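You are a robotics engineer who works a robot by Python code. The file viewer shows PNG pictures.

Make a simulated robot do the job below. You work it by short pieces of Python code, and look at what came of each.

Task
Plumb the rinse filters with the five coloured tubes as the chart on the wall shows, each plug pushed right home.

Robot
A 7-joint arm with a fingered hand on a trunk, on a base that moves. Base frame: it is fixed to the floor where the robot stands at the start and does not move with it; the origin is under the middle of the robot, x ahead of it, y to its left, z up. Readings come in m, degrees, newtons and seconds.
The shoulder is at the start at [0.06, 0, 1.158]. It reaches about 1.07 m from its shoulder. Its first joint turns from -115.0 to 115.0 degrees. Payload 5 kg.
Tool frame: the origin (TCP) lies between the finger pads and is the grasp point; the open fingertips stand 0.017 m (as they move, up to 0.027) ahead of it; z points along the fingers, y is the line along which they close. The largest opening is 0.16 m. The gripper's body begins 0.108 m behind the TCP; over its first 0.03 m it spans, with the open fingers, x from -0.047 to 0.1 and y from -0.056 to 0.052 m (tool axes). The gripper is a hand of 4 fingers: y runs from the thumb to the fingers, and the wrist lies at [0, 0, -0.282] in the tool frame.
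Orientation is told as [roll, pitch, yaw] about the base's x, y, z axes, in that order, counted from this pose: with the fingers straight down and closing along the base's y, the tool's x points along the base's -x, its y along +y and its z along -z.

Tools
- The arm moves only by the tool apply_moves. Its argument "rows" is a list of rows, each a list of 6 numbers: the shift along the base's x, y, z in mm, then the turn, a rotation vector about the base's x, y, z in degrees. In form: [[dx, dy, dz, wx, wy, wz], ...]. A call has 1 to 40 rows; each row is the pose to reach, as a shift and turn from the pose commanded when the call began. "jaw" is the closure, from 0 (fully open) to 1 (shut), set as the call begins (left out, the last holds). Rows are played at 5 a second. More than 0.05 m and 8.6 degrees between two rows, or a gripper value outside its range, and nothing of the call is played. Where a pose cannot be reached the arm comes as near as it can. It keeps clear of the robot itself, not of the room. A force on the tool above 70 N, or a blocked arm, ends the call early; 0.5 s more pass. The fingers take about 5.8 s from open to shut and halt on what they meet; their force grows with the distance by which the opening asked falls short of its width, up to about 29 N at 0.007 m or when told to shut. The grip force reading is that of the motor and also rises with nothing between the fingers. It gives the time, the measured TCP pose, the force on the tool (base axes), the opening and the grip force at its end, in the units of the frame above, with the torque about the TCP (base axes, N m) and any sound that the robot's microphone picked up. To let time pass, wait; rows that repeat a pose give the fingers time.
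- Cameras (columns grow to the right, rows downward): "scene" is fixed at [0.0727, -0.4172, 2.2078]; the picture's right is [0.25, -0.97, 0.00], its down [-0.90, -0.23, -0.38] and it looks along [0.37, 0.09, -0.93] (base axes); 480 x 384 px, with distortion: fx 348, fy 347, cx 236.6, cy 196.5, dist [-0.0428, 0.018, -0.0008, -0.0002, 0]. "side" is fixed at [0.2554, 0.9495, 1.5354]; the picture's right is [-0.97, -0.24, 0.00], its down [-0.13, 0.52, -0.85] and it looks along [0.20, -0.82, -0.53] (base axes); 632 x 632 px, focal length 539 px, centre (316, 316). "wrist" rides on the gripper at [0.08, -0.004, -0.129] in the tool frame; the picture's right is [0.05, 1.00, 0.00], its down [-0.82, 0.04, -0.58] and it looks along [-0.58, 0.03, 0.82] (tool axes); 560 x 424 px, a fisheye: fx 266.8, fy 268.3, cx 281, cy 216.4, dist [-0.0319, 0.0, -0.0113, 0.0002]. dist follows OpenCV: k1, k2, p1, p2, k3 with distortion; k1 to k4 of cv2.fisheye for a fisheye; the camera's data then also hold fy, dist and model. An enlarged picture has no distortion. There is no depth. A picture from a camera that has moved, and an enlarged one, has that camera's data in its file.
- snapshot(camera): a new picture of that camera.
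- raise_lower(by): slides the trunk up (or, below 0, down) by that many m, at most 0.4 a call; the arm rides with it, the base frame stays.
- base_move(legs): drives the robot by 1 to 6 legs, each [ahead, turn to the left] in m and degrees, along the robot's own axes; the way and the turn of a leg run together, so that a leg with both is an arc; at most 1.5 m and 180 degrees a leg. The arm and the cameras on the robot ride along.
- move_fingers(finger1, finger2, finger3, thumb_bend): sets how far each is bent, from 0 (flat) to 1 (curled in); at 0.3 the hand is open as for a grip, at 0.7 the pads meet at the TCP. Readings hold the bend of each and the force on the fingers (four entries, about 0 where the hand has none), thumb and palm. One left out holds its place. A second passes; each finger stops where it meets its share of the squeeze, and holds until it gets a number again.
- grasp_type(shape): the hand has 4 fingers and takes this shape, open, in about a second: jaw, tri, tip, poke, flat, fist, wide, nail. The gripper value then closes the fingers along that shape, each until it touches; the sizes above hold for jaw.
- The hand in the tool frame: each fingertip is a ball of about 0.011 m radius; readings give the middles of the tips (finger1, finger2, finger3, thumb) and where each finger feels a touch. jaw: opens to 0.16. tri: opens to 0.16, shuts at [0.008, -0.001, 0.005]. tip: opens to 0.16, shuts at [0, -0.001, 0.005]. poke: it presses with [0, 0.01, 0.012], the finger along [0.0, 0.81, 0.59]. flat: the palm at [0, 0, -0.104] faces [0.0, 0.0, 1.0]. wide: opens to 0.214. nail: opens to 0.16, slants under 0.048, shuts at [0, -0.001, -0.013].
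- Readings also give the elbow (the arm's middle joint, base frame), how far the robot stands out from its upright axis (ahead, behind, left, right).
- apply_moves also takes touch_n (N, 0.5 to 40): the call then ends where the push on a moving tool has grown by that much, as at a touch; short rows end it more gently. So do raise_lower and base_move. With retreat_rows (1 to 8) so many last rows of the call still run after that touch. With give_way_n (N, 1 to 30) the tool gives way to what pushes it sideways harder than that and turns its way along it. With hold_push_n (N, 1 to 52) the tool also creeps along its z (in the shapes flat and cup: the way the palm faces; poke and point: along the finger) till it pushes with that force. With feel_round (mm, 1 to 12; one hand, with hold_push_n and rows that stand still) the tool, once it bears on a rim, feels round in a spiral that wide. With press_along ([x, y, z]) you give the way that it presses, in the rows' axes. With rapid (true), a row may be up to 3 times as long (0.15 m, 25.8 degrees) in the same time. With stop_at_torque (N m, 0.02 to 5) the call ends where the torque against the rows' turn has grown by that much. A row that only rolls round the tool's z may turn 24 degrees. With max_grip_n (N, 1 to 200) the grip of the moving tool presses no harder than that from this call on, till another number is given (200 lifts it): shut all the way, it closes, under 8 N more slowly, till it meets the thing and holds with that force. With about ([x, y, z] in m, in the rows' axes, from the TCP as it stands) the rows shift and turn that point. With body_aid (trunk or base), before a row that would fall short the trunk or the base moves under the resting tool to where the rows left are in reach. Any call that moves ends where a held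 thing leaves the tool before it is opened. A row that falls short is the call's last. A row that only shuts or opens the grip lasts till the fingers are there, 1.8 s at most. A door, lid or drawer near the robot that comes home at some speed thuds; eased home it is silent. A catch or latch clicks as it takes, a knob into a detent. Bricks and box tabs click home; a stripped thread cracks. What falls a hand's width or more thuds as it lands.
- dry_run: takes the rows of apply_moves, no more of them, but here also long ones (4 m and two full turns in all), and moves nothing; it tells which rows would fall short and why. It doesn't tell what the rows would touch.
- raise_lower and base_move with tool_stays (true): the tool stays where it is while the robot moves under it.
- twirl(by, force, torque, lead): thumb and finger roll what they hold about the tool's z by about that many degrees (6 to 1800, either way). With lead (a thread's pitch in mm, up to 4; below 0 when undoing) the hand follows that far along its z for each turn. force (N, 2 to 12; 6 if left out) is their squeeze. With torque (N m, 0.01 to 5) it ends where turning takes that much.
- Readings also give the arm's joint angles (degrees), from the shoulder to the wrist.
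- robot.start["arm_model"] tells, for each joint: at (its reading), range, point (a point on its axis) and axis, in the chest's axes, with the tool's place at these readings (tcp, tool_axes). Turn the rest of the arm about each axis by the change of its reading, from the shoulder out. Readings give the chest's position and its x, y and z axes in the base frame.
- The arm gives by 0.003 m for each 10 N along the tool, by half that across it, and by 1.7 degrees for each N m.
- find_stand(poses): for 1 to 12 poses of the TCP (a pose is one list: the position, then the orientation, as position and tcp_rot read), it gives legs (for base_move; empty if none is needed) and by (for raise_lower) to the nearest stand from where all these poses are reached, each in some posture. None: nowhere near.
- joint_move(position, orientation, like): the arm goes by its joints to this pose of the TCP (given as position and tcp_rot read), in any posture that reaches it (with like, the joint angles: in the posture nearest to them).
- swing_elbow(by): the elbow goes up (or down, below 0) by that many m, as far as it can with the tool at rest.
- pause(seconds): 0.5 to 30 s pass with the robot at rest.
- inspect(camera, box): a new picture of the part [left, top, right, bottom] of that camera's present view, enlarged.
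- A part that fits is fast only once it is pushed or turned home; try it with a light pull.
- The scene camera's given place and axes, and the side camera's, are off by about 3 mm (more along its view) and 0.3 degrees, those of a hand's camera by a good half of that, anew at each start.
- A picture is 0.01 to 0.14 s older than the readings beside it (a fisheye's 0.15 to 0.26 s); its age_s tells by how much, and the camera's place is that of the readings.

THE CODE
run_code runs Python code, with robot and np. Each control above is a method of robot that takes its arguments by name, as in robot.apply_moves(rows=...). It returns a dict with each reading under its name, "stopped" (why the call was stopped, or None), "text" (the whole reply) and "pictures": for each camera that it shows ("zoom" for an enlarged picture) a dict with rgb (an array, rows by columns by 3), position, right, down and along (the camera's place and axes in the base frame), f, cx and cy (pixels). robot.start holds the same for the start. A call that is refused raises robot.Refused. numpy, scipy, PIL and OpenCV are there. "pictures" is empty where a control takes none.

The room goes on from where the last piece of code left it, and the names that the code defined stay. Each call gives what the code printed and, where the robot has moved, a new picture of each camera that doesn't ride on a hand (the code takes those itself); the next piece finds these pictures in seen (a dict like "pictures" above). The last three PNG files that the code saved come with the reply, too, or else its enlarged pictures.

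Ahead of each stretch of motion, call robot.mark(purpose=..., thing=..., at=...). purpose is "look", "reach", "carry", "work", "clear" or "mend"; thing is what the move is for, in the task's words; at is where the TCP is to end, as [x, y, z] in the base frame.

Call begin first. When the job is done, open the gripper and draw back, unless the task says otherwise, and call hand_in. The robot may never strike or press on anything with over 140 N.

Request:
begin()

```text
The code runs in /workdir/runs/start0.
clock: 0.0
position: [-0.0234, -0.4641, 1.1364]
tcp_rot: [-0.1, 0.0, -0.1]
wrist_force: [-0.8, 0.1, -0.8]
torque: [0.03, -0.02, 0.0]
width: 0.1602
gripper_force: 0.1
shape: jaw
bend: [0.3, 0.3, 0.3, 0.3]
finger forces: [0.0, 0.0, 0.1, 0.1, 0.0, 0.0]
fingertips: [[0.0305, 0.0904, 0.007], [0.0002, 0.0908, 0.0077], [-0.0301, 0.0902, 0.0067], [0.001, -0.0918, 0.004]]
joint angles: [73.6, 9.3, -29.6, 104.9, -17.5, 79.2, 142.8]
elbow: [0.0697, -0.0971, 1.5297]
trunk travel left (down, up): [-0.767, 0.223]
robot x, y, heading: [0.0021, 0.0022, 0.1]
stands out: [0.302, 0.302, 0.345, 0.572]
chest position: [-0.0007, 0.0001, 1.159]
chest axes: [[1.0, 0.0, 0.0], [0.0, 1.0, 0.0001], [0.0, -0.0001, 1.0]]
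at 0 s; pictures: scene, side
```

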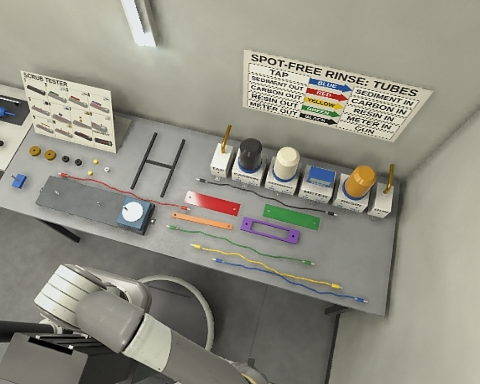

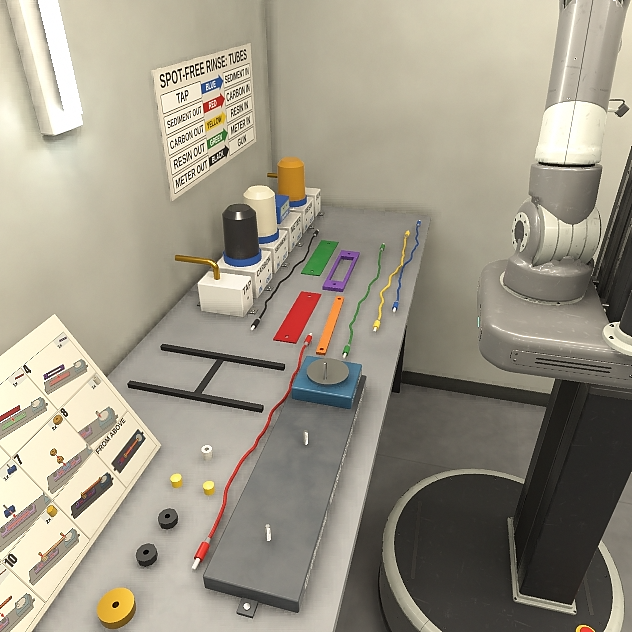

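```python
from PIL import Image
import json
print(robot.start.keys())
print(robot.start['arm_model'])
for k,v in robot.start['pictures'].items():
    print(k,{a:b for a,b in v.items() if a!='rgb'})
def save(p,name):
    Image.fromarray(np.asarray(p['rgb']).astype(np.uint8)).save(name)
r=robot.inspect(camera='scene',box=[235,40,445,150]); print(r['text']); save(r['pictures']['zoom'],'a.png')
r=robot.inspect(camera='scene',box=[190,120,310,220]); save(r['pictures']['zoom'],'b.png')
r=robot.inspect(camera='scene',box=[290,140,410,240]); save(r['pictures']['zoom'],'c.png')
print({a:b for a,b in r['pictures']['zoom'].items() if a!='rgb'}, r['pictures']['zoom']['rgb'].shape)
```

```text
dict_keys(['stopped', 'text', 'clock', 'position', 'tcp_rot', 'wrist_force', 'torque', 'width', 'gripper_force', 'shape', 'bend', 'finger forces', 'fingertips', 'joint angles', 'elbow', 'trunk travel left (down, up)', 'robot x, y, heading', 'stands out', 'chest position', 'chest axes', 'pictures', 'arm_model'])
{'at': [73.55, 9.33, -29.58, 104.95, -17.46, 79.19, 142.77], 'range': [[-112.0, 112.0], [-18.0, 155.0], [-147.0, 147.0], [2.0, 147.0], [-164.0, 164.0], [-164.0, 164.0], [-172.0, 172.0]], 'point': [[0.06, 0.0001, -0.0999], [0.06, 0.0001, 0.0001], [0.0653, -0.0179, 0.1146], [0.0687, -0.0981, 0.3763], [0.0386, -0.2258, 0.3634], [-0.0241, -0.4638, 0.2589], [-0.0241, -0.4638, 0.1889]], 'axis': [[0.0, -0.0001, -1.0], [0.9591, 0.2831, 0.0], [0.0459, -0.1554, 0.9868], [0.972, -0.2209, -0.08], [-0.2344, -0.8902, -0.3907], [0.6896, -0.5241, -0.4998], [0.0003, -0.0003, -1.0]], 'slides': [False, False, False, False, False, False, False], 'tcp': [-0.024, -0.4639, -0.0228], 'tool_axes': [[-1.0, 0.0002, -0.0003], [0.0002, 1.0, -0.0003], [0.0003, -0.0003, -1.0]]}
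scene {'position': array([ 0.0727, -0.4172,  2.2078]), 'right': array([ 0.2452, -0.9695,  0.    ]), 'down': array([-0.8974, -0.227 , -0.3783]), 'along': array([ 0.3667,  0.0928, -0.9257]), 'f': 348.0, 'cx': 236.6, 'cy': 196.5, 'fy': 347.0, 'dist': array([-0.0428,  0.018 , -0.0008, -0.0002,  0.    ]), 'model': 'radial', 'age_s': 0.067}
wrist {'position': array([-0.1048, -0.4676,  1.2623]), 'right': array([-0.0502,  0.9988, -0.0023]), 'down': array([0.8156, 0.0423, 0.5771]), 'along': array([ 0.5764,  0.027 , -0.8168]), 'f': 266.8, 'cx': 281.0, 'cy': 216.4, 'fy': 268.3, 'dist': array([-0.0319,  0.    , -0.0113,  0.0002]), 'model': 'fisheye', 'age_s': 0.258}
side {'position': array([0.2554, 0.9495, 1.5354]), 'right': array([-0.9714, -0.2373,  0.    ]), 'down': array([-0.1263,  0.5168, -0.8467]), 'along': array([ 0.201 , -0.8225, -0.532 ]), 'f': 539.3, 'cx': 316.0, 'cy': 316.0, 'age_s': 0.055}
2.24 times; it has an f, cx and cy of its own
{'position': array([ 0.0727, -0.4172,  2.2078]), 'right': array([ 0.2452, -0.9695,  0.    ]), 'down': array([-0.8974, -0.227 , -0.3783]), 'along': array([ 0.3667,  0.0928, -0.9257]), 'f': 1319.0, 'cx': -193.5, 'cy': 216.6, 'age_s': 0.067} (384, 480, 3)
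at 0 s; pictures: a.png, b.png, c.png
```

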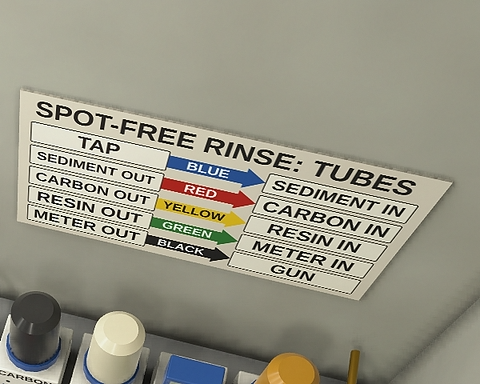

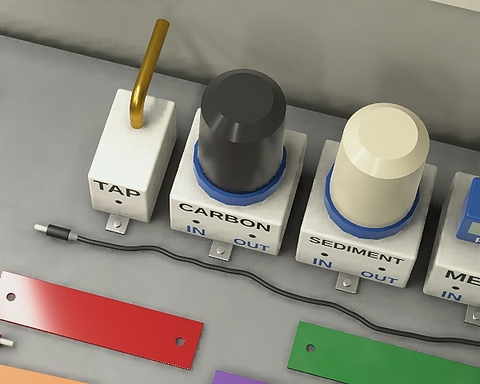

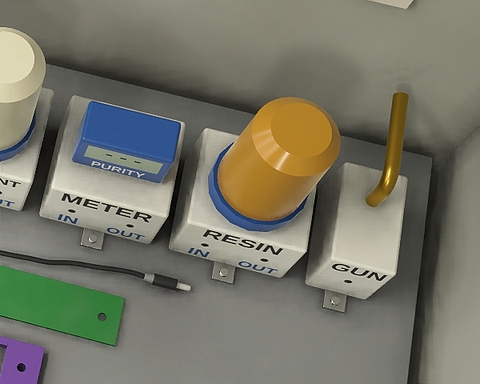

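```python
Z={}
def zoom(cam,box,name,scale=2):
    r=robot.inspect(camera=cam,box=box); p=r['pictures']['zoom']; Z[name]=p
    im=Image.fromarray(np.asarray(p['rgb']).astype(np.uint8))
    if scale!=1: im=im.resize((int(im.width*scale),int(im.height*scale)),Image.LANCZOS)
    im.save(name+'.png'); return p
zoom('side',[190,230,300,340],'s1',1.5)
zoom('side',[245,170,355,280],'s2',1.5)
zoom('side',[300,270,410,380],'s3',1.5)
```

```text
at 0 s; pictures: s1.png, s2.png, s3.png
```

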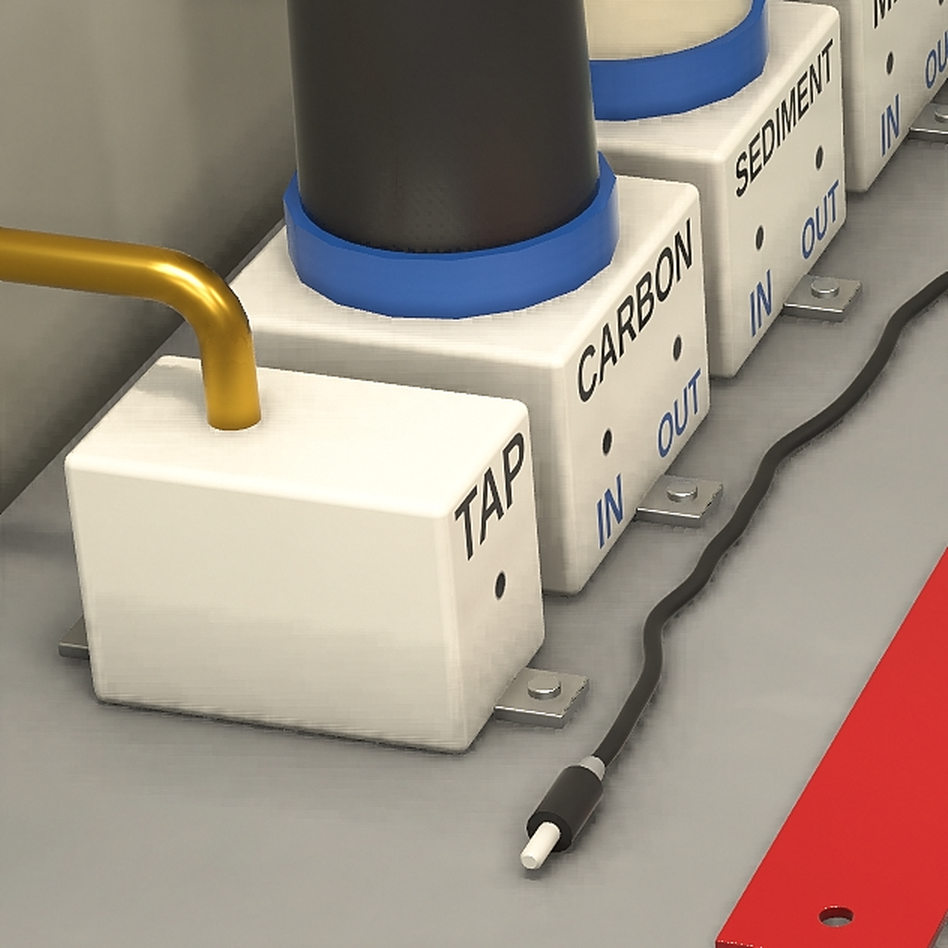

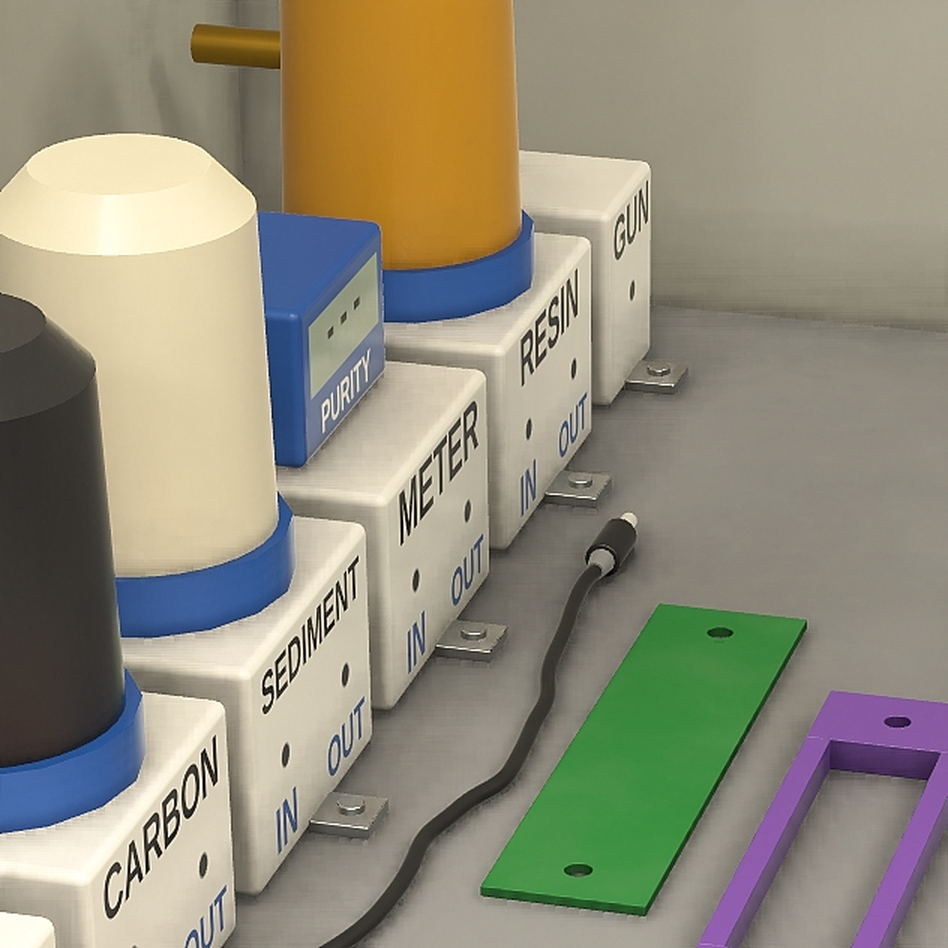

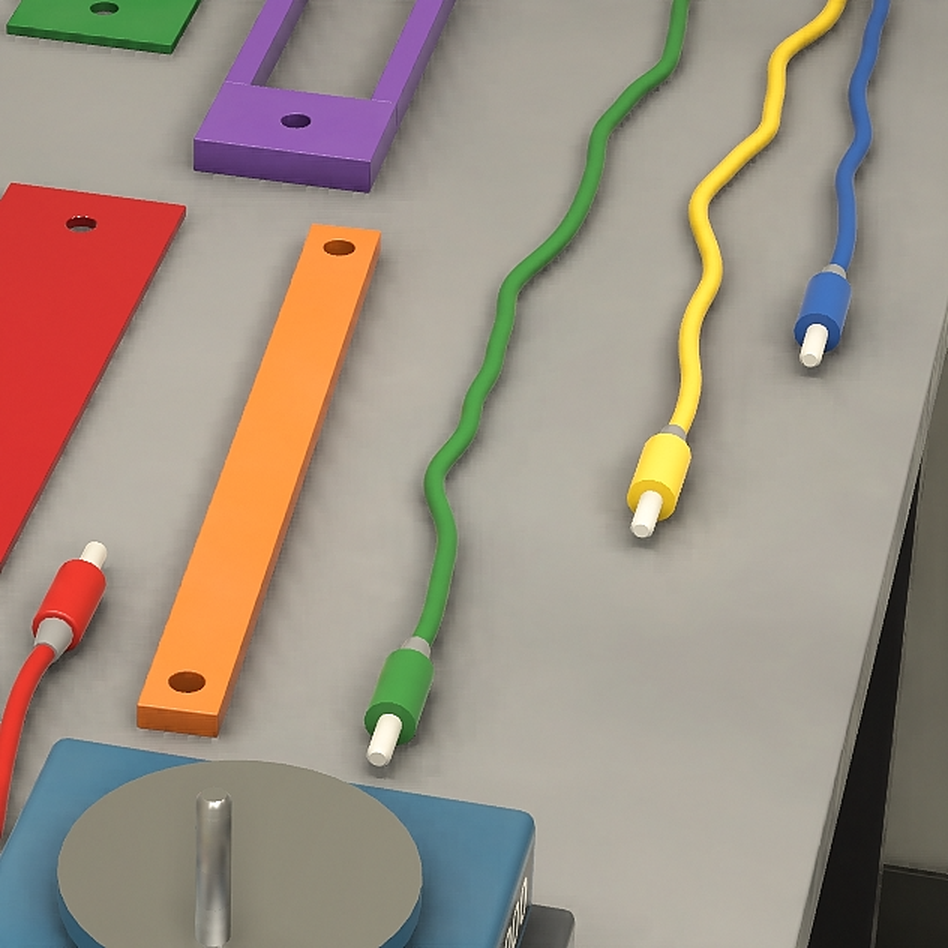

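```python
import cv2
from scipy.spatial.transform import Rotation as Rot
np.set_printoptions(precision=4,suppress=True,linewidth=160)
def ray(p,u,v):
    fx=p['f']; fy=p.get('fy',fx)
    K=np.array([[fx,0,p['cx']],[0,fy,p['cy']],[0,0,1.]])
    pt=np.array([[[u,v]]],float)
    m=p.get('model')
    if m=='fisheye': x,y=cv2.fisheye.undistortPoints(pt,K,np.array(p['dist'],float).reshape(4,1))[0,0]
    elif m=='radial': x,y=cv2.undistortPoints(pt,K,np.array(p['dist'],float))[0,0]
    else: x,y=(u-p['cx'])/fx,(v-p['cy'])/fy
    d=x*np.array(p['right'])+y*np.array(p['down'])+np.array(p['along'])
    return np.array(p['position'],float), d/np.linalg.norm(d)
def proj(p,X):
    X=np.atleast_2d(np.array(X,float))-np.array(p['position'])
    c=np.stack([X@p['right'],X@p['down'],X@p['along']],1)
    fx=p['f']; fy=p.get('fy',fx)
    K=np.array([[fx,0,p['cx']],[0,fy,p['cy']],[0,0,1.]])
    m=p.get('model')
    if m=='fisheye': o=cv2.fisheye.projectPoints(c.reshape(-1,1,3),np.zeros(3),np.zeros(3),K,np.array(p['dist'],float).reshape(4,1))[0][:,0]
    elif m=='radial': o=cv2.projectPoints(c.reshape(-1,1,3),np.zeros(3),np.zeros(3),K,np.array(p['dist'],float))[0][:,0]
    else: o=np.stack([fx*c[:,0]/c[:,2]+p['cx'],fy*c[:,1]/c[:,2]+p['cy']],1)
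    return o if len(o)>1 else o[0]
def tri(rays):
    A=np.zeros((3,3)); b=np.zeros(3)
    for o,d in rays:
        M=np.eye(3)-np.outer(d,d); A+=M; b+=M@o
    X=np.linalg.solve(A,b)
    return X,[float(np.linalg.norm(np.cross(X-o,d))) for o,d in rays]
def onz(p,u,v,z):
    o,d=ray(p,u,v); return o+d*(z-o[2])/d[2]
SC=robot.start['pictures']['scene']; SD=robot.start['pictures']['side']
pb=zoom('scene',[190,120,310,220],'b',1); pc=zoom('scene',[290,140,410,240],'c',1)
s1=Z['s1']; s2=Z['s2']
obs={'TAP':((pb,119,202),(s1,500,585)),'CI':((pb,195,222),(s1,607,441)),'CO':((pb,252,236),(s1,677,348)),
'SI':((pb,324,255),(s1,759,237)),'SO':((pb,383,269),(s1,819,157)),'MI':((pc,72,211),(s2,416,579)),'MO':((pc,129,225),(s2,467,510)),
'RI':((pc,205,245),(s2,528,428)),'RO':((pc,265,260),(s2,573,368)),'GUN':((pc,347,281),(s2,632,290))}
P0={}
for k,(a,b) in obs.items():
    X,e=tri([ray(a[0],a[1],a[2]),ray(b[0],b[1]/1.5,b[2]/1.5)]); P0[k]=X; print(k,X,np.round(e,4))
import os
for f in ['b.png','c.png']: os.remove(f)
zoom('scene',[150,170,270,266],'d',2)
zoom('scene',[270,215,390,311],'e',2)
zoom('scene',[30,130,200,266],'f',2)
```

```text
TAP [ 0.7085 -0.1742  0.8362] [0.0017 0.0017]
CI [ 0.7052 -0.2651  0.8373] [0.0021 0.0021]
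CO [ 0.7041 -0.3321  0.8367] [0.0019 0.0019]
SI [ 0.7016 -0.4163  0.837 ] [0.0025 0.0025]
SO [ 0.7008 -0.4843  0.8364] [0.0021 0.0021]
MI [ 0.698  -0.5675  0.8371] [0.0023 0.0023]
MO [ 0.6964 -0.6322  0.8379] [0.0022 0.0022]
RI [ 0.6944 -0.7181  0.837 ] [0.0028 0.0028]
RO [ 0.693  -0.7851  0.8368] [0.0027 0.0027]
GUN [ 0.6901 -0.8753  0.8375] [0.0027 0.0027]
at 0 s; pictures: d.png, e.png, f.png
```

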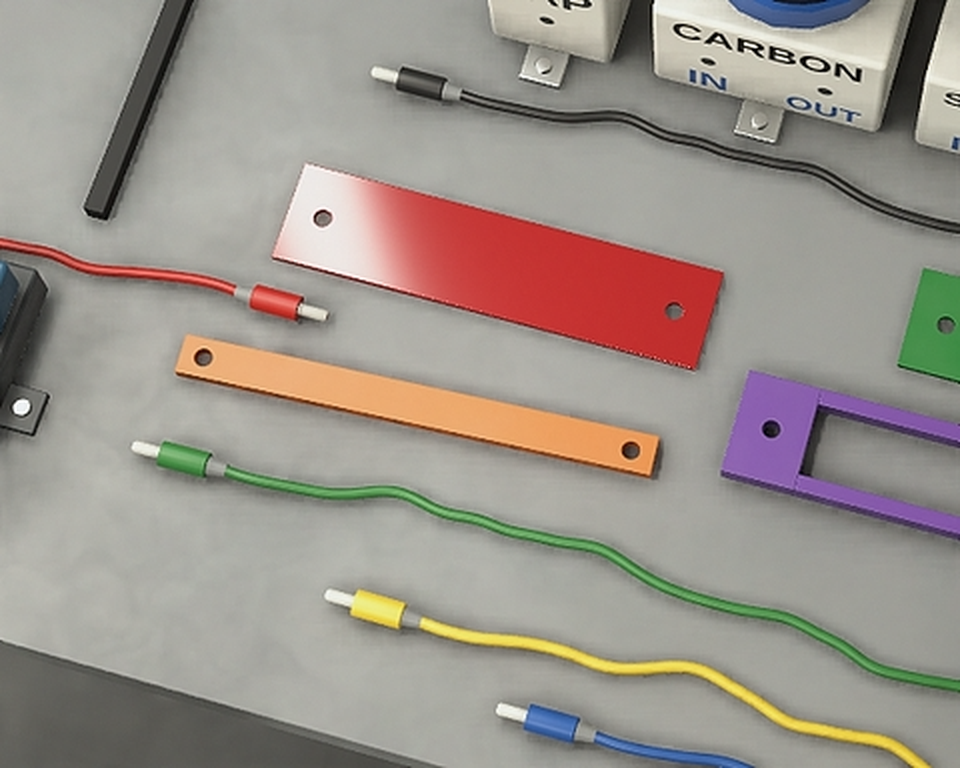

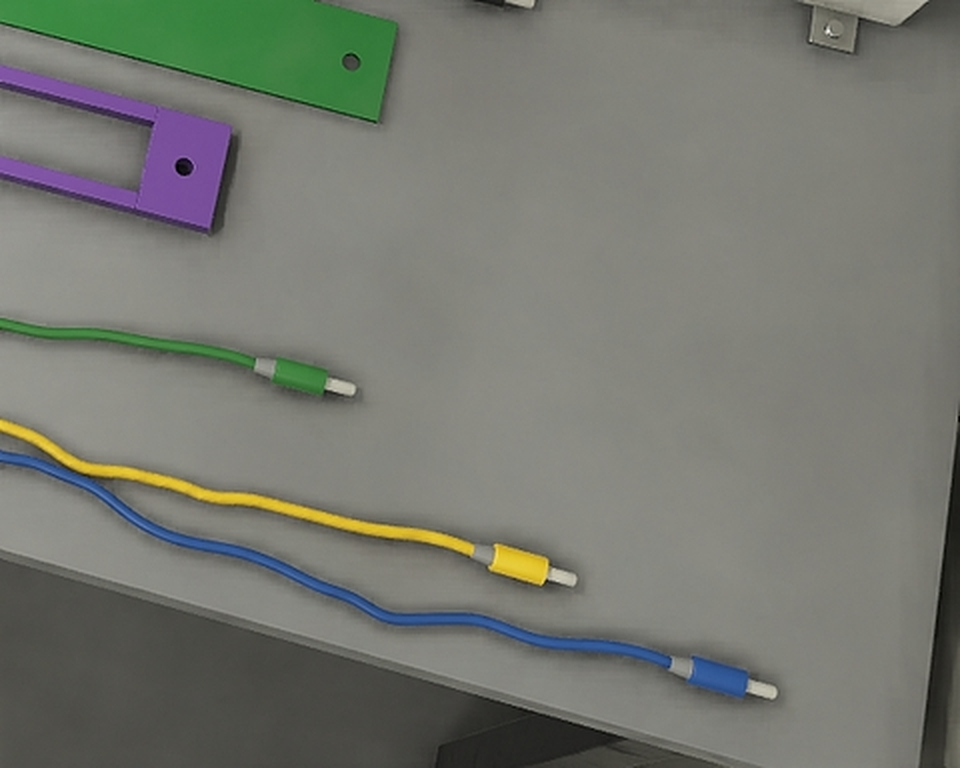

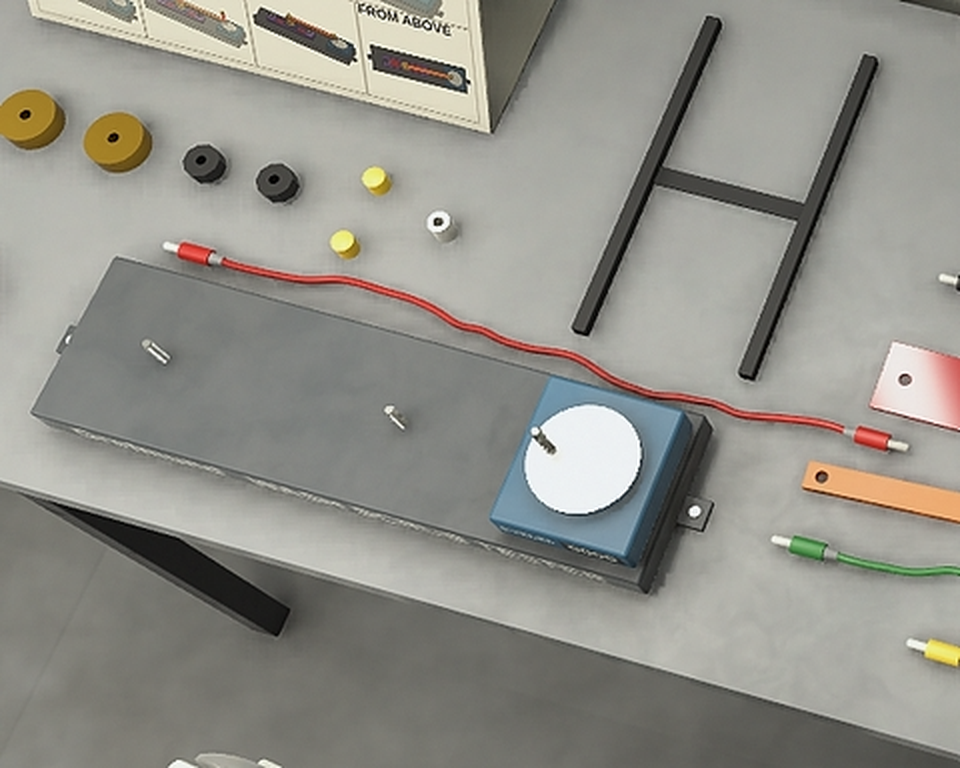

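```python
zoom('side',[345,190,450,295],'s4',1.5)
zoom('side',[150,500,255,605],'s5',1.5)
save(robot.start['pictures']['wrist'],'w.png')
```

```text
at 0 s; pictures: s4.png, s5.png, w.png
```

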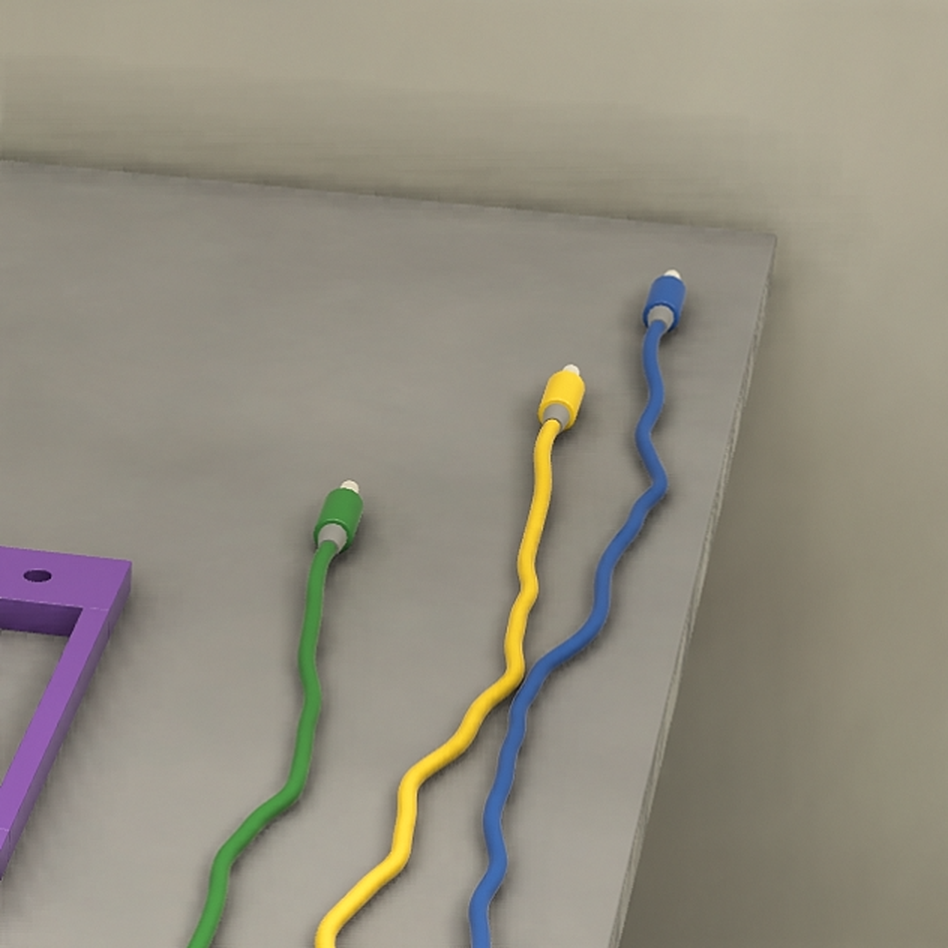

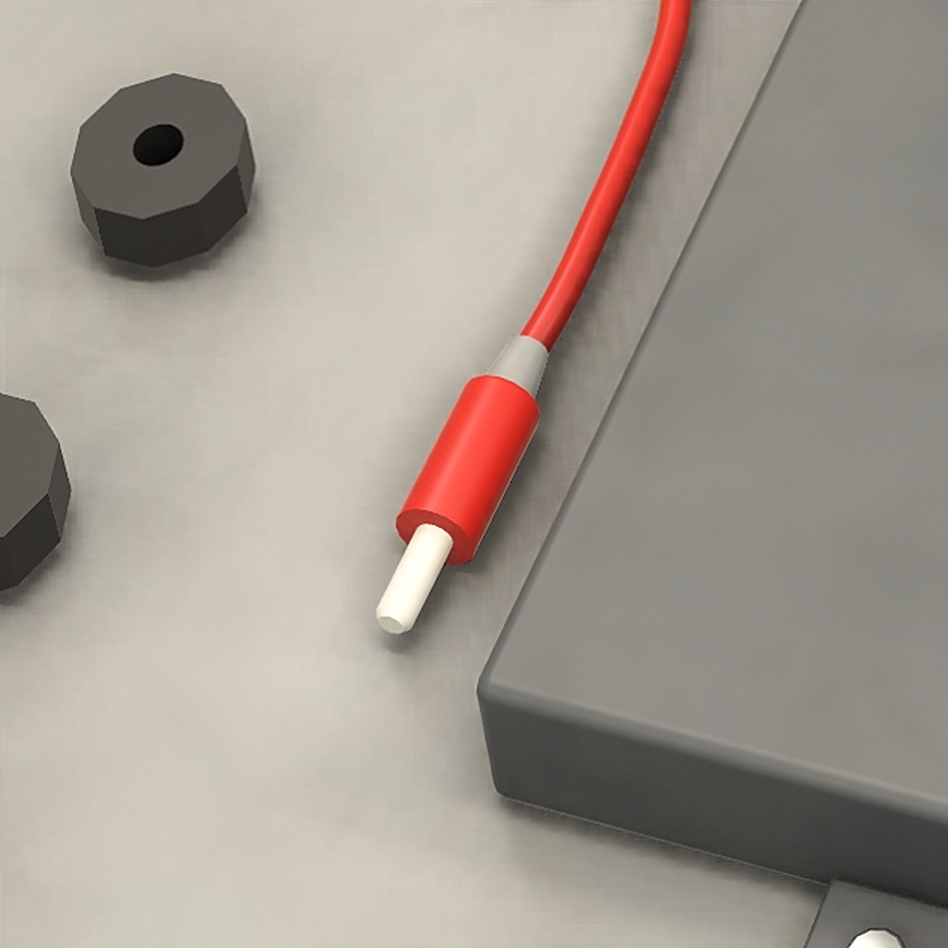

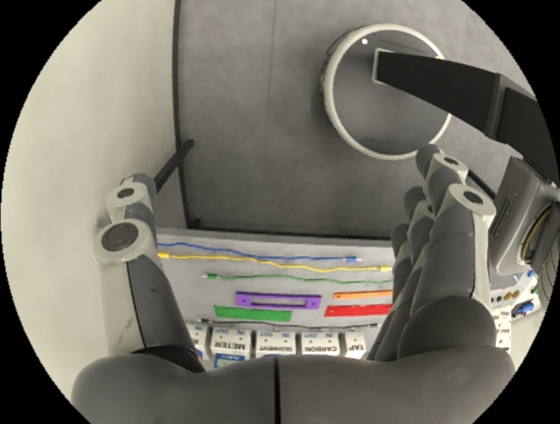

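```python
d,e,f,s3,s4,s5=[Z[k] for k in ['d','e','f','s3','s4','s5']]
def R2(p,u,v,s): return ray(p,(u+.5)/s-.5,(v+.5)/s-.5)
def T(a,b): 
    X,er=tri([R2(*a),R2(*b)]); return X,round(er[0],4)
pl={
'blackL':(((d,373,72,2),(s1,531,861,1.5)),((d,461,94,2),(s1,598,758,1.5))),
'blackR':(((pc,190,288,1),(s2,630,516,1.5)),((pc,145,277,1),(s2,597,570,1.5))),
'redR':(((d,327,316,2),(s3,97,549,1.5)),((d,236,292,2),(s3,46,648,1.5))),
'redL':(((f,164,246,2),(s5,391,625,1.5)),((f,222,261,2),(s5,537,343,1.5))),
'greenL':(((d,133,447,2),(s3,378,759,1.5)),((d,225,469,2),(s3,422,640,1.5))),
'greenR':(((e,356,390,2),(s4,351,486,1.5)),((e,256,365,2),(s4,329,545,1.5))),
'yellowL':(((d,326,595,2),(s3,642,530,1.5)),((d,420,621,2),(s3,678,428,1.5))),
'yellowR':(((e,576,580,2),(s4,572,370,1.5)),((e,473,550,2),(s4,553,422,1.5))),
'blueL':(((d,497,709,2),(s3,810,360,1.5)),((d,595,736,2),(s3,837,268,1.5))),
'blueR':(((e,777,693,2),(s4,673,275,1.5)),((e,671,663,2),(s4,659,323,1.5))),
}
PL={}
for k,(a,b) in pl.items():
    t,e1=T(*a); q,e2=T(*b); PL[k]=(t,q)
    print(k,t,e1,q,e2,'len',round(np.linalg.norm(t-q),4),'yaw',round(np.degrees(np.arctan2(*(t-q)[[1,0]])),1))
print('red hole L',T((d,322,218,2),(s1,836,916,1.5)))
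print('red hole R',T((d,674,311,2),(s3,81,223,1.5)))
print('orange L',T((d,203,357,2),(s3,187,681,1.5)))
print('orange R',T((d,630,450,2),(s3,339,247,1.5)))
print('purple L',T((d,771,428,2),(s3,296,120,1.5)))
print('purple R',T((e,184,166,2),(s4,37,575,1.5)))
print('green R',T((e,351,62,2),(s2,719,632,1.5)))
print('green L',T((d,946,325,2),(s2,578,870,1.5)))
print('base corner',T((f,117,258,2),(s5,481,684,1.5)))
```

```text
blackL [ 0.6685 -0.0818  0.8035] 0.0014 [ 0.6662 -0.134   0.8065] 0.0013 len 0.0523 yaw 87.5
blackR [ 0.6527 -0.7157  0.8053] 0.0025 [ 0.6537 -0.6649  0.8039] 0.0024 len 0.0508 yaw -91.2
redR [ 0.5226 -0.0998  0.8041] 0.0012 [ 0.5236 -0.0481  0.8052] 0.0014 len 0.0517 yaw -91.1
redL [0.5411 0.5348 0.8022] 0.0004 [0.5388 0.4821 0.8044] 0.0003 len 0.0528 yaw 87.5
greenL [ 0.4266 -0.0218  0.804 ] 0.0012 [ 0.4255 -0.0736  0.8072] 0.0005 len 0.052 yaw 88.7
greenR [ 0.4202 -0.6564  0.8054] 0.002 [ 0.4206 -0.6043  0.8059] 0.0023 len 0.0521 yaw -90.4
yellowL [ 0.3749 -0.1447  0.8047] 0.0014 [ 0.3727 -0.1963  0.8074] 0.0009 len 0.0517 yaw 87.5
yellowR [ 0.3531 -0.7784  0.8061] 0.0022 [ 0.355  -0.7261  0.8071] 0.0023 len 0.0523 yaw -92.1
blueL [ 0.3395 -0.247   0.805 ] 0.0015 [ 0.3377 -0.2993  0.8073] 0.0013 len 0.0524 yaw 88.1
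blueR [ 0.3235 -0.8816  0.8061] 0.0024 [ 0.3248 -0.8289  0.8072] 0.0024 len 0.0527 yaw -91.4
red hole L (array([ 0.5778, -0.0795,  0.8009]), 0.0013)
red hole R (array([ 0.5729, -0.2805,  0.8012]), 0.0017)
orange L (array([ 0.4833, -0.0424,  0.8052]), 0.001)
orange R (array([ 0.4895, -0.2778,  0.8057]), 0.0016)
purple L (array([ 0.5183, -0.3475,  0.8098]), 0.0015)
purple R (array([ 0.5141, -0.5483,  0.8098]), 0.002)
green R (array([ 0.5964, -0.6257,  0.8013]), 0.0025)
green L (array([ 0.6015, -0.4251,  0.8009]), 0.0019)
base corner (array([0.5152, 0.5523, 0.823 ]), 0.0004)
at 0 s; pictures: none, as the robot has not moved
```

```python
TZ=0.798
def oz(p,u,v,s,z):
    o,dd=R2(p,u,v,s); return o+dd*(z-o[2])/dd[2]
print('TAP top front-left',T((pb,88,176,1),(s1,447,517,1.5)))
print('TAP top front-right',T((pb,144,187,1),(s1,526,404,1.5)))
print('TAP top back-left',T((pb,119,89,1),(s1,66,460,1.5)))
print('carbon top front-left',T((pb,170,197,1),(s1,562,367,1.5)))
print('carbon top front-right',T((pb,281,222,1),(s1,697,186,1.5)))
print('sed can top',T((pb,389,131,1),(s2,118,164,1.5)))
print('table corner',oz(s4,775,236,1.5,TZ), oz(e,0,550,2,TZ), oz(d,0,642,2,TZ), oz(f,0,484,2,TZ), oz(pc,432,157,1,TZ))
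print('H ends',oz(f,580,330,2,TZ+.008),oz(f,747,375,2,TZ+.008))
print('tester corner',oz(f,712,418,2,0.823),oz(f,692,412,2,0.86))
print('red plate',[oz(d,u,v,2,0.801) for u,v in [(273,257),(305,163),(724,272),(697,369)]])
print('orange',[oz(d,u,v,2,0.806) for u,v in [(186,335),(176,372),(660,435),(652,474)]])
print('purple',[oz(*a,2,0.81) for a in [(d,750,371),(d,722,472),(e,233,127),(e,211,228)]])
# plug dims from s5
for a,b,n in [((398,517),(474,548),'body dia'),((378,614),(411,627),'pin dia'),((391,625),(435,536),'pin len'),((435,536),(505,400),'body len'),((505,400),(537,343),'cone')]:
    print(n,np.linalg.norm(oz(s5,*a,1.5,0.805)-oz(s5,*b,1.5,0.805)))
W0=robot.start['pictures']['wrist']
print('wall foot',onz(W0,179,60,0),onz(W0,184,200,0),onz(W0,300,2,0), onz(SD,450,393,0),onz(SD,540,406,0))
print('leg',onz(SD,397,392,0),onz(SC,327,312,0),onz(SC,78,240,0))
AM=robot.start['arm_model']
q0=np.array(AM['at']); JP=np.array(AM['point']); JA=np.array(AM['axis']); JA/=np.linalg.norm(JA,axis=1)[:,None]; JR=np.array(AM['range'])
def fk(q):
    Rm=np.eye(3); t=np.zeros(3); pts=[]; axs=[]
    for i in range(7):
        pts.append(Rm@JP[i]+t); axs.append(Rm@JA[i])
        Ri=Rot.from_rotvec(JA[i]*np.radians(q[i]-q0[i])).as_matrix()
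        t=t+Rm@(JP[i]-Ri@JP[i]); Rm=Rm@Ri
    return Rm@np.array(AM['tcp'])+t, Rm@np.array(AM['tool_axes']).T, np.array(pts), np.array(axs)
print(fk(q0)[:2])
# top-down ortho map
def ortho(p,x0,x1,y0,y1,z,res=0.001):
    xs=np.arange(x1,x0,-res); ys=np.arange(y1,y0,-res)
    X,Y=np.meshgrid(xs,ys,indexing='ij')
    uv=proj(p,np.stack([X.ravel(),Y.ravel(),np.full(X.size,z)],1)).reshape(X.shape+(2,)).astype(np.float32)
    return cv2.remap(np.asarray(p['rgb']).astype(np.uint8),uv[...,0],uv[...,1],cv2.INTER_CUBIC)
Image.fromarray(ortho(SC,0.2,0.95,-1.05,0.65,0.802,0.00125)).save('o.png')
```

```text
TAP top front-left (array([ 0.7103, -0.1396,  0.8788]), 0.0005)
TAP top front-right (array([ 0.7099, -0.2048,  0.8822]), 0.0002)
TAP top back-left (array([ 0.8287, -0.1433,  0.8793]), 0.0019)
carbon top front-left (array([ 0.7081, -0.2353,  0.8788]), 0.0011)
carbon top front-right (array([ 0.7063, -0.3622,  0.8815]), 0.0004)
sed can top (array([ 0.7635, -0.4517,  1.0277]), 0.0013)
table corner [ 0.2899 -0.9546  0.798 ] [ 0.296  -0.4965  0.798 ] [0.3098 0.0129 0.798 ] [0.3233 0.5715 0.798 ] [ 0.885  -0.9707  0.798 ]
H ends [0.5521 0.1808 0.806 ] [0.548  0.0401 0.806 ]
tester corner [0.5018 0.049  0.823 ] [0.4912 0.0527 0.86  ]
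red plate [array([ 0.5479, -0.0605,  0.801 ]), array([ 0.6056, -0.0609,  0.801 ]), array([ 0.5998, -0.3014,  0.801 ]), array([ 0.542 , -0.3008,  0.801 ])]
orange [array([ 0.4917, -0.03  ,  0.806 ]), array([ 0.4704, -0.0313,  0.806 ]), array([ 0.4997, -0.2912,  0.806 ]), array([ 0.4779, -0.2925,  0.806 ])]
purple [array([ 0.5449, -0.3292,  0.81  ]), array([ 0.4868, -0.3283,  0.81  ]), array([ 0.5393, -0.5695,  0.81  ]), array([ 0.4824, -0.5682,  0.81  ])]
body dia 0.014616061483385128
pin dia 0.006191968519310688
pin len 0.016262282398907937
body len 0.026066150595571075
cone 0.011473941666467029
wall foot [-0.09   -0.9537  0.    ] [ 0.6989 -0.9975  0.    ] [-0.372  -0.3998  0.    ] [ 0.1181 -0.9499  0.    ] [-0.2544 -0.9542  0.    ]
leg [ 0.3433 -0.9018  0.    ] [ 0.3448 -0.9148  0.    ] [0.3909 0.7388 0.    ]
(array([-0.024 , -0.4639, -0.0228]), array([[-1.    ,  0.0002,  0.0003],
       [ 0.0002,  1.    , -0.0003],
       [-0.0003, -0.0003, -1.    ]]))
at 0 s; pictures: o.png
```

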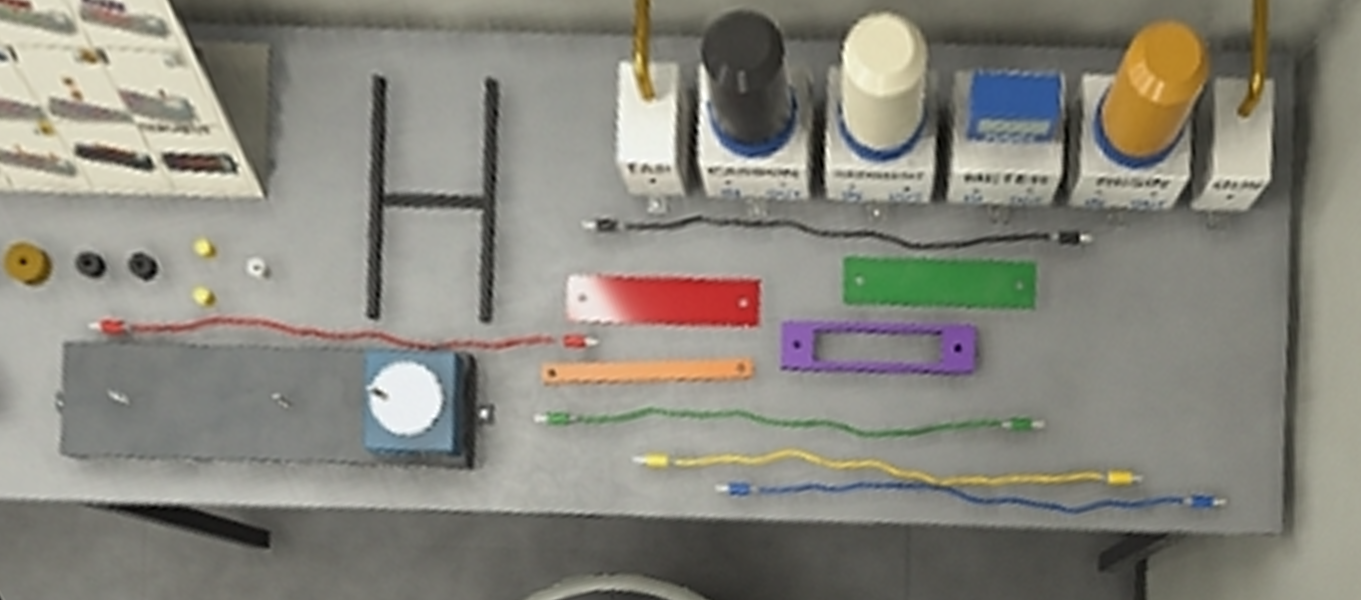

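```python
robot.mark(purpose='reach',thing='red tube plug',at=[0.523,-0.07,0.81])
r=robot.grasp_type(shape='tip'); print(r['text'])
p=robot.snapshot(camera='wrist')['pictures']['wrist']
Image.fromarray(np.asarray(p['rgb']).astype(np.uint8)).resize((1120,848),Image.LANCZOS).save('w.png')
```

```text
clock: 0.9
position: [-0.0234, -0.4641, 1.1364]
tcp_rot: [-0.1, 0.0, -0.1]
wrist_force: [-0.4, -0.4, -0.5]
torque: [-0.01, 0.0, 0.0]
width: 0.1602
gripper_force: 0.1
shape: tip
bend: [0.06, 0.3, 0.06, 0.25]
finger forces: [0.0, 0.0, 0.0, 0.0, 0.0, 0.0]
fingertips: [[0.0299, 0.1177, -0.0084], [0.0002, 0.0908, 0.0077], [-0.0304, 0.118, -0.0081], [-0.0002, -0.0928, 0.0044]]
joint angles: [73.6, 9.3, -29.6, 104.9, -17.5, 79.2, 142.8]
elbow: [0.0697, -0.0971, 1.5297]
trunk travel left (down, up): [-0.767, 0.223]
robot x, y, heading: [0.0021, 0.0022, 0.1]
stands out: [0.302, 0.302, 0.345, 0.573]
chest position: [-0.0007, 0.0001, 1.1589]
chest axes: [[1.0, 0.0, 0.0], [0.0, 1.0, 0.0001], [0.0, -0.0001, 1.0]]
at 1 s; pictures: scene, side, w.png
```

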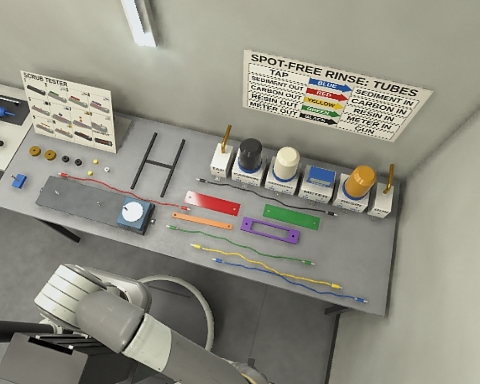

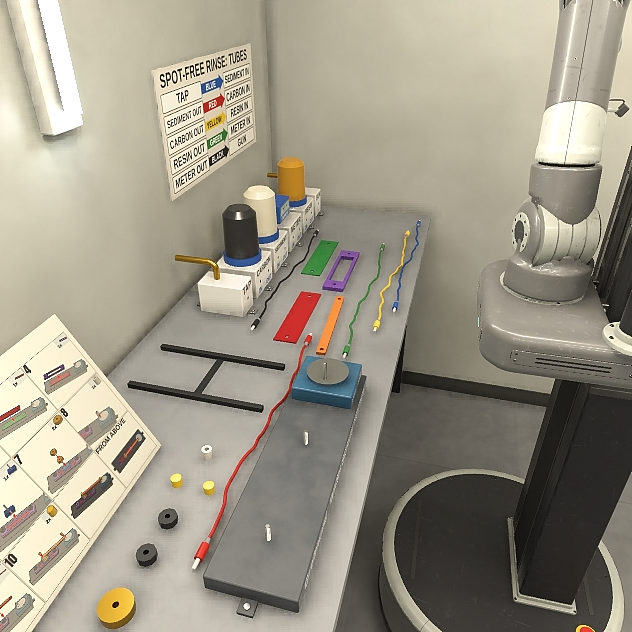

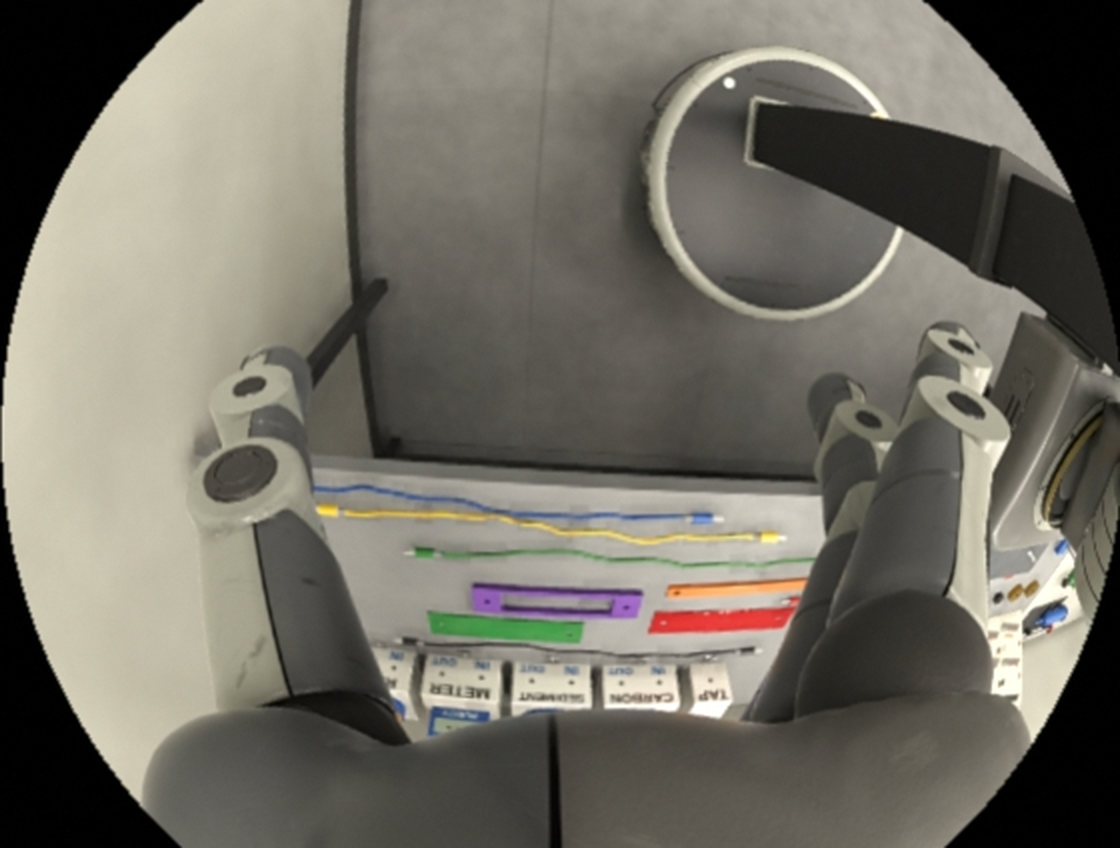

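```python
def wpic(name='w',scale=2):
    p=robot.snapshot(camera='wrist')['pictures']['wrist']; Z[name]=p
    Image.fromarray(np.asarray(p['rgb']).astype(np.uint8)).resize((int(560*scale),int(424*scale)),Image.LANCZOS).save(name+'.png'); return p
r=robot.move_fingers(finger1=1,finger3=1,finger2=0.62,thumb_bend=0.62); print(r['text'])
p=wpic()
```

```text
clock: 2.2
position: [-0.0234, -0.4641, 1.1364]
tcp_rot: [-0.1, 0.0, -0.1]
wrist_force: [-0.2, -1.0, -0.8]
mean force: [0.0, 0.0, 0.23]
torque: [0.01, 0.0, 0.02]
width: 0.115
gripper_force: 0.1
shape: fingers
bend: [0.39, 0.52, 0.39, 0.35]
finger forces: [0.1, 0.0, 0.1, 0.0, 0.0, 0.1]
fingertips: [[0.0305, 0.0705, 0.0144], [-0.0007, 0.043, 0.0125], [-0.03, 0.0705, 0.0154], [-0.0006, -0.0574, 0.0126]]
joint angles: [73.6, 9.3, -29.6, 104.9, -17.5, 79.2, 142.8]
elbow: [0.0697, -0.0971, 1.5297]
trunk travel left (down, up): [-0.767, 0.223]
robot x, y, heading: [0.0021, 0.0022, 0.1]
stands out: [0.302, 0.302, 0.345, 0.546]
chest position: [-0.0007, 0.0001, 1.159]
chest axes: [[1.0, 0.0, 0.0], [0.0, 1.0, 0.0001], [0.0, -0.0001, 1.0]]
at 2 s; pictures: scene, side, w.png
```

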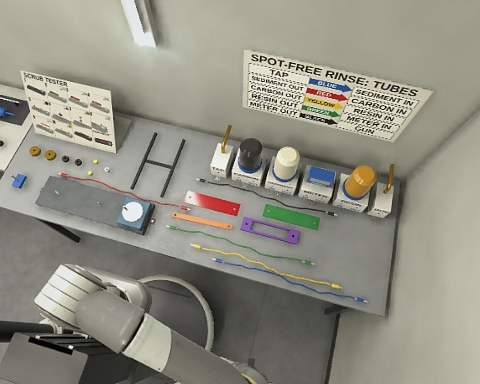

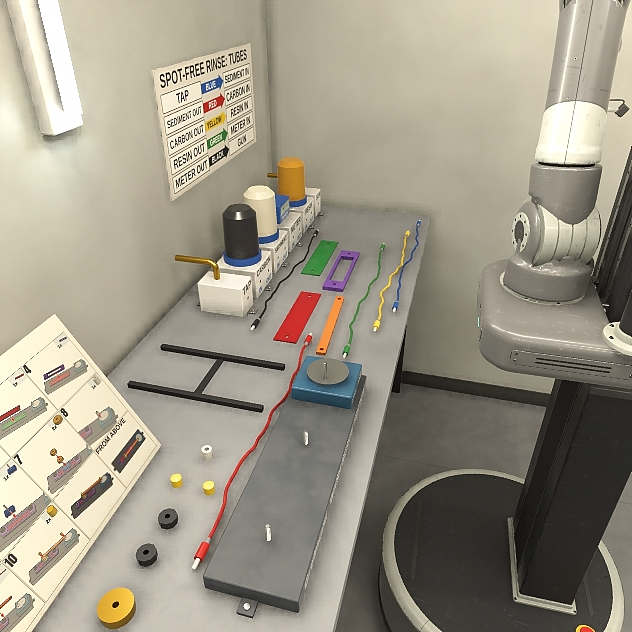

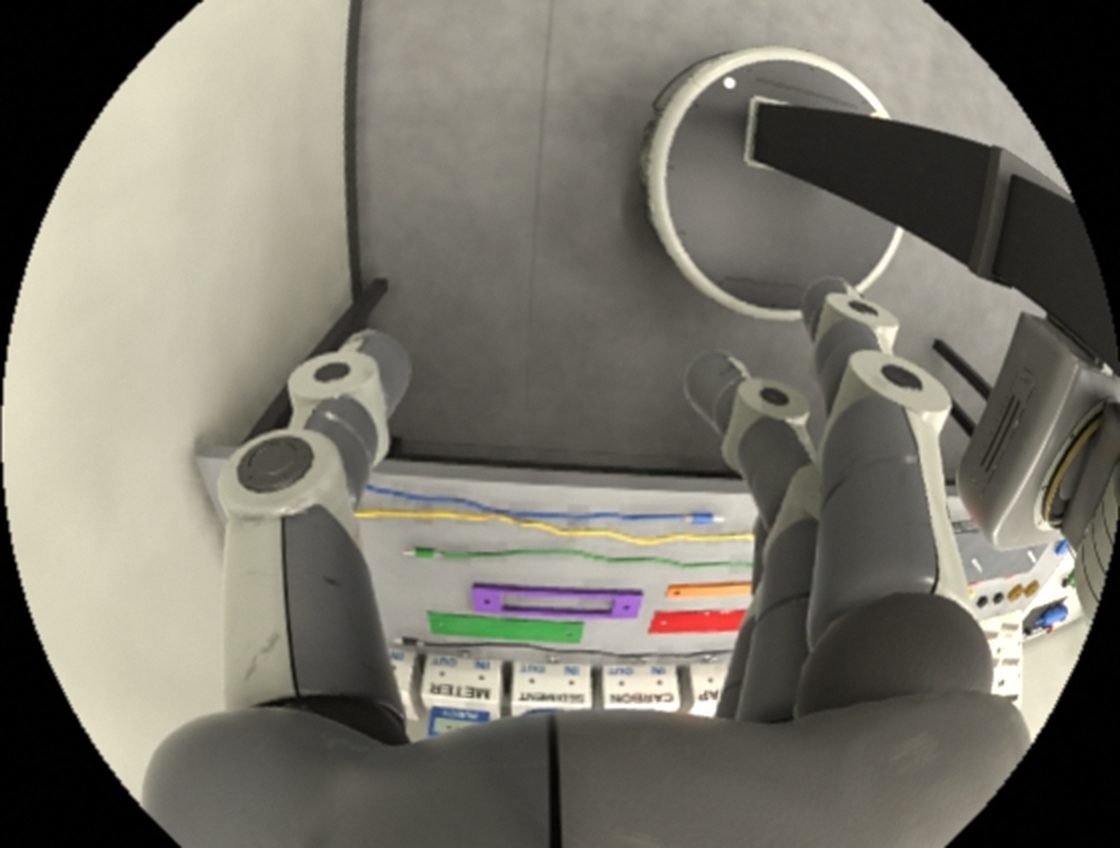

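```python
r=robot.snapshot(camera='wrist'); print(r['text']); print(r.keys())
p=wpic()
```

```text
taken
dict_keys(['stopped', 'text', 'taken', 'pictures'])
at 2 s; pictures: w.png
```

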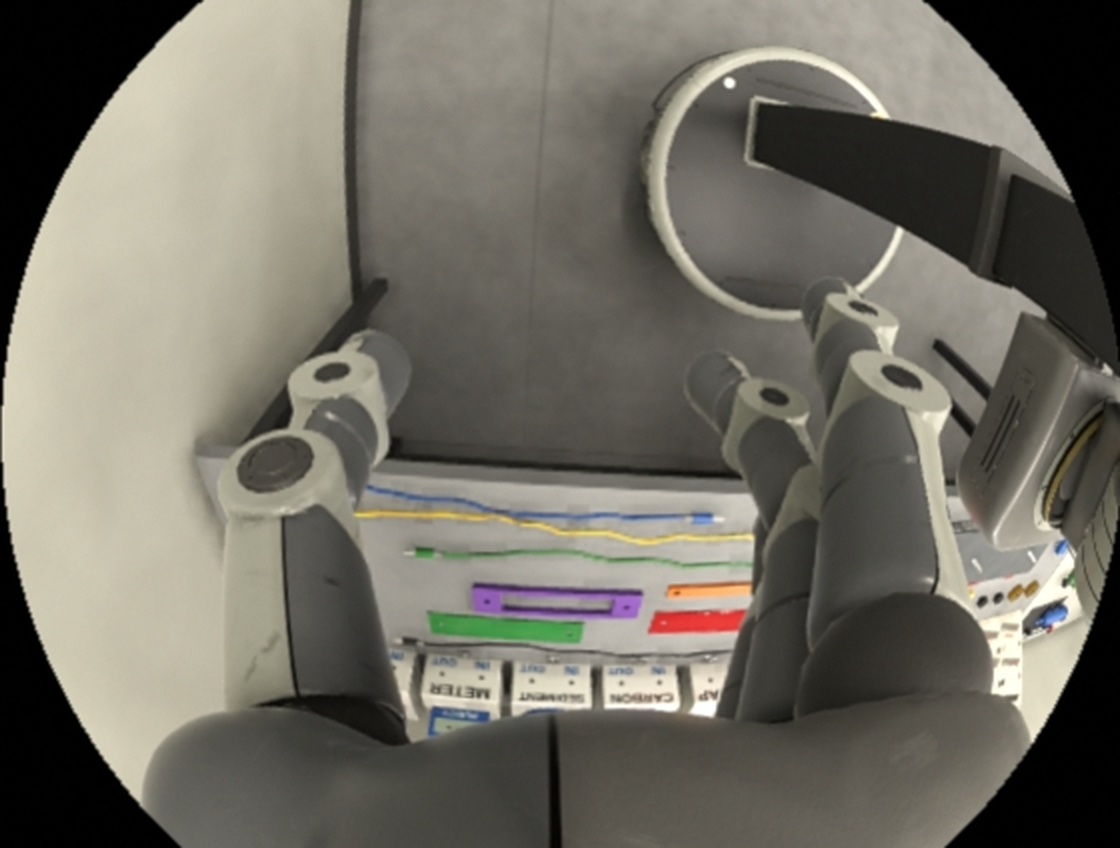

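```python
r=robot.pause(seconds=2); print(r['text'])
p=wpic()
```

```text
clock: 4.2
position: [-0.0234, -0.4641, 1.1364]
tcp_rot: [-0.1, 0.0, -0.1]
wrist_force: [-0.3, -0.5, 0.3]
mean force: [0.07, -0.02, -0.12]
torque: [-0.01, 0.02, -0.03]
width: 0.021
gripper_force: 0.1
shape: fingers
bend: [0.77, 0.62, 0.77, 0.61]
finger forces: [0.1, 0.1, 0.0, 0.0, 0.1, 0.1]
fingertips: [[0.0305, -0.01, 0.0012], [-0.0002, 0.0255, 0.0057], [-0.0305, -0.0098, 0.0015], [-0.0005, -0.0289, 0.0042]]
joint angles: [73.6, 9.3, -29.6, 104.9, -17.5, 79.2, 142.8]
elbow: [0.0697, -0.0971, 1.5297]
trunk travel left (down, up): [-0.767, 0.223]
robot x, y, heading: [0.0021, 0.0022, 0.1]
stands out: [0.302, 0.302, 0.345, 0.546]
chest position: [-0.0007, 0.0001, 1.1589]
chest axes: [[1.0, 0.0, 0.0], [0.0, 1.0, 0.0001], [0.0, -0.0001, 1.0]]
at 4 s; pictures: scene, side, w.png
```

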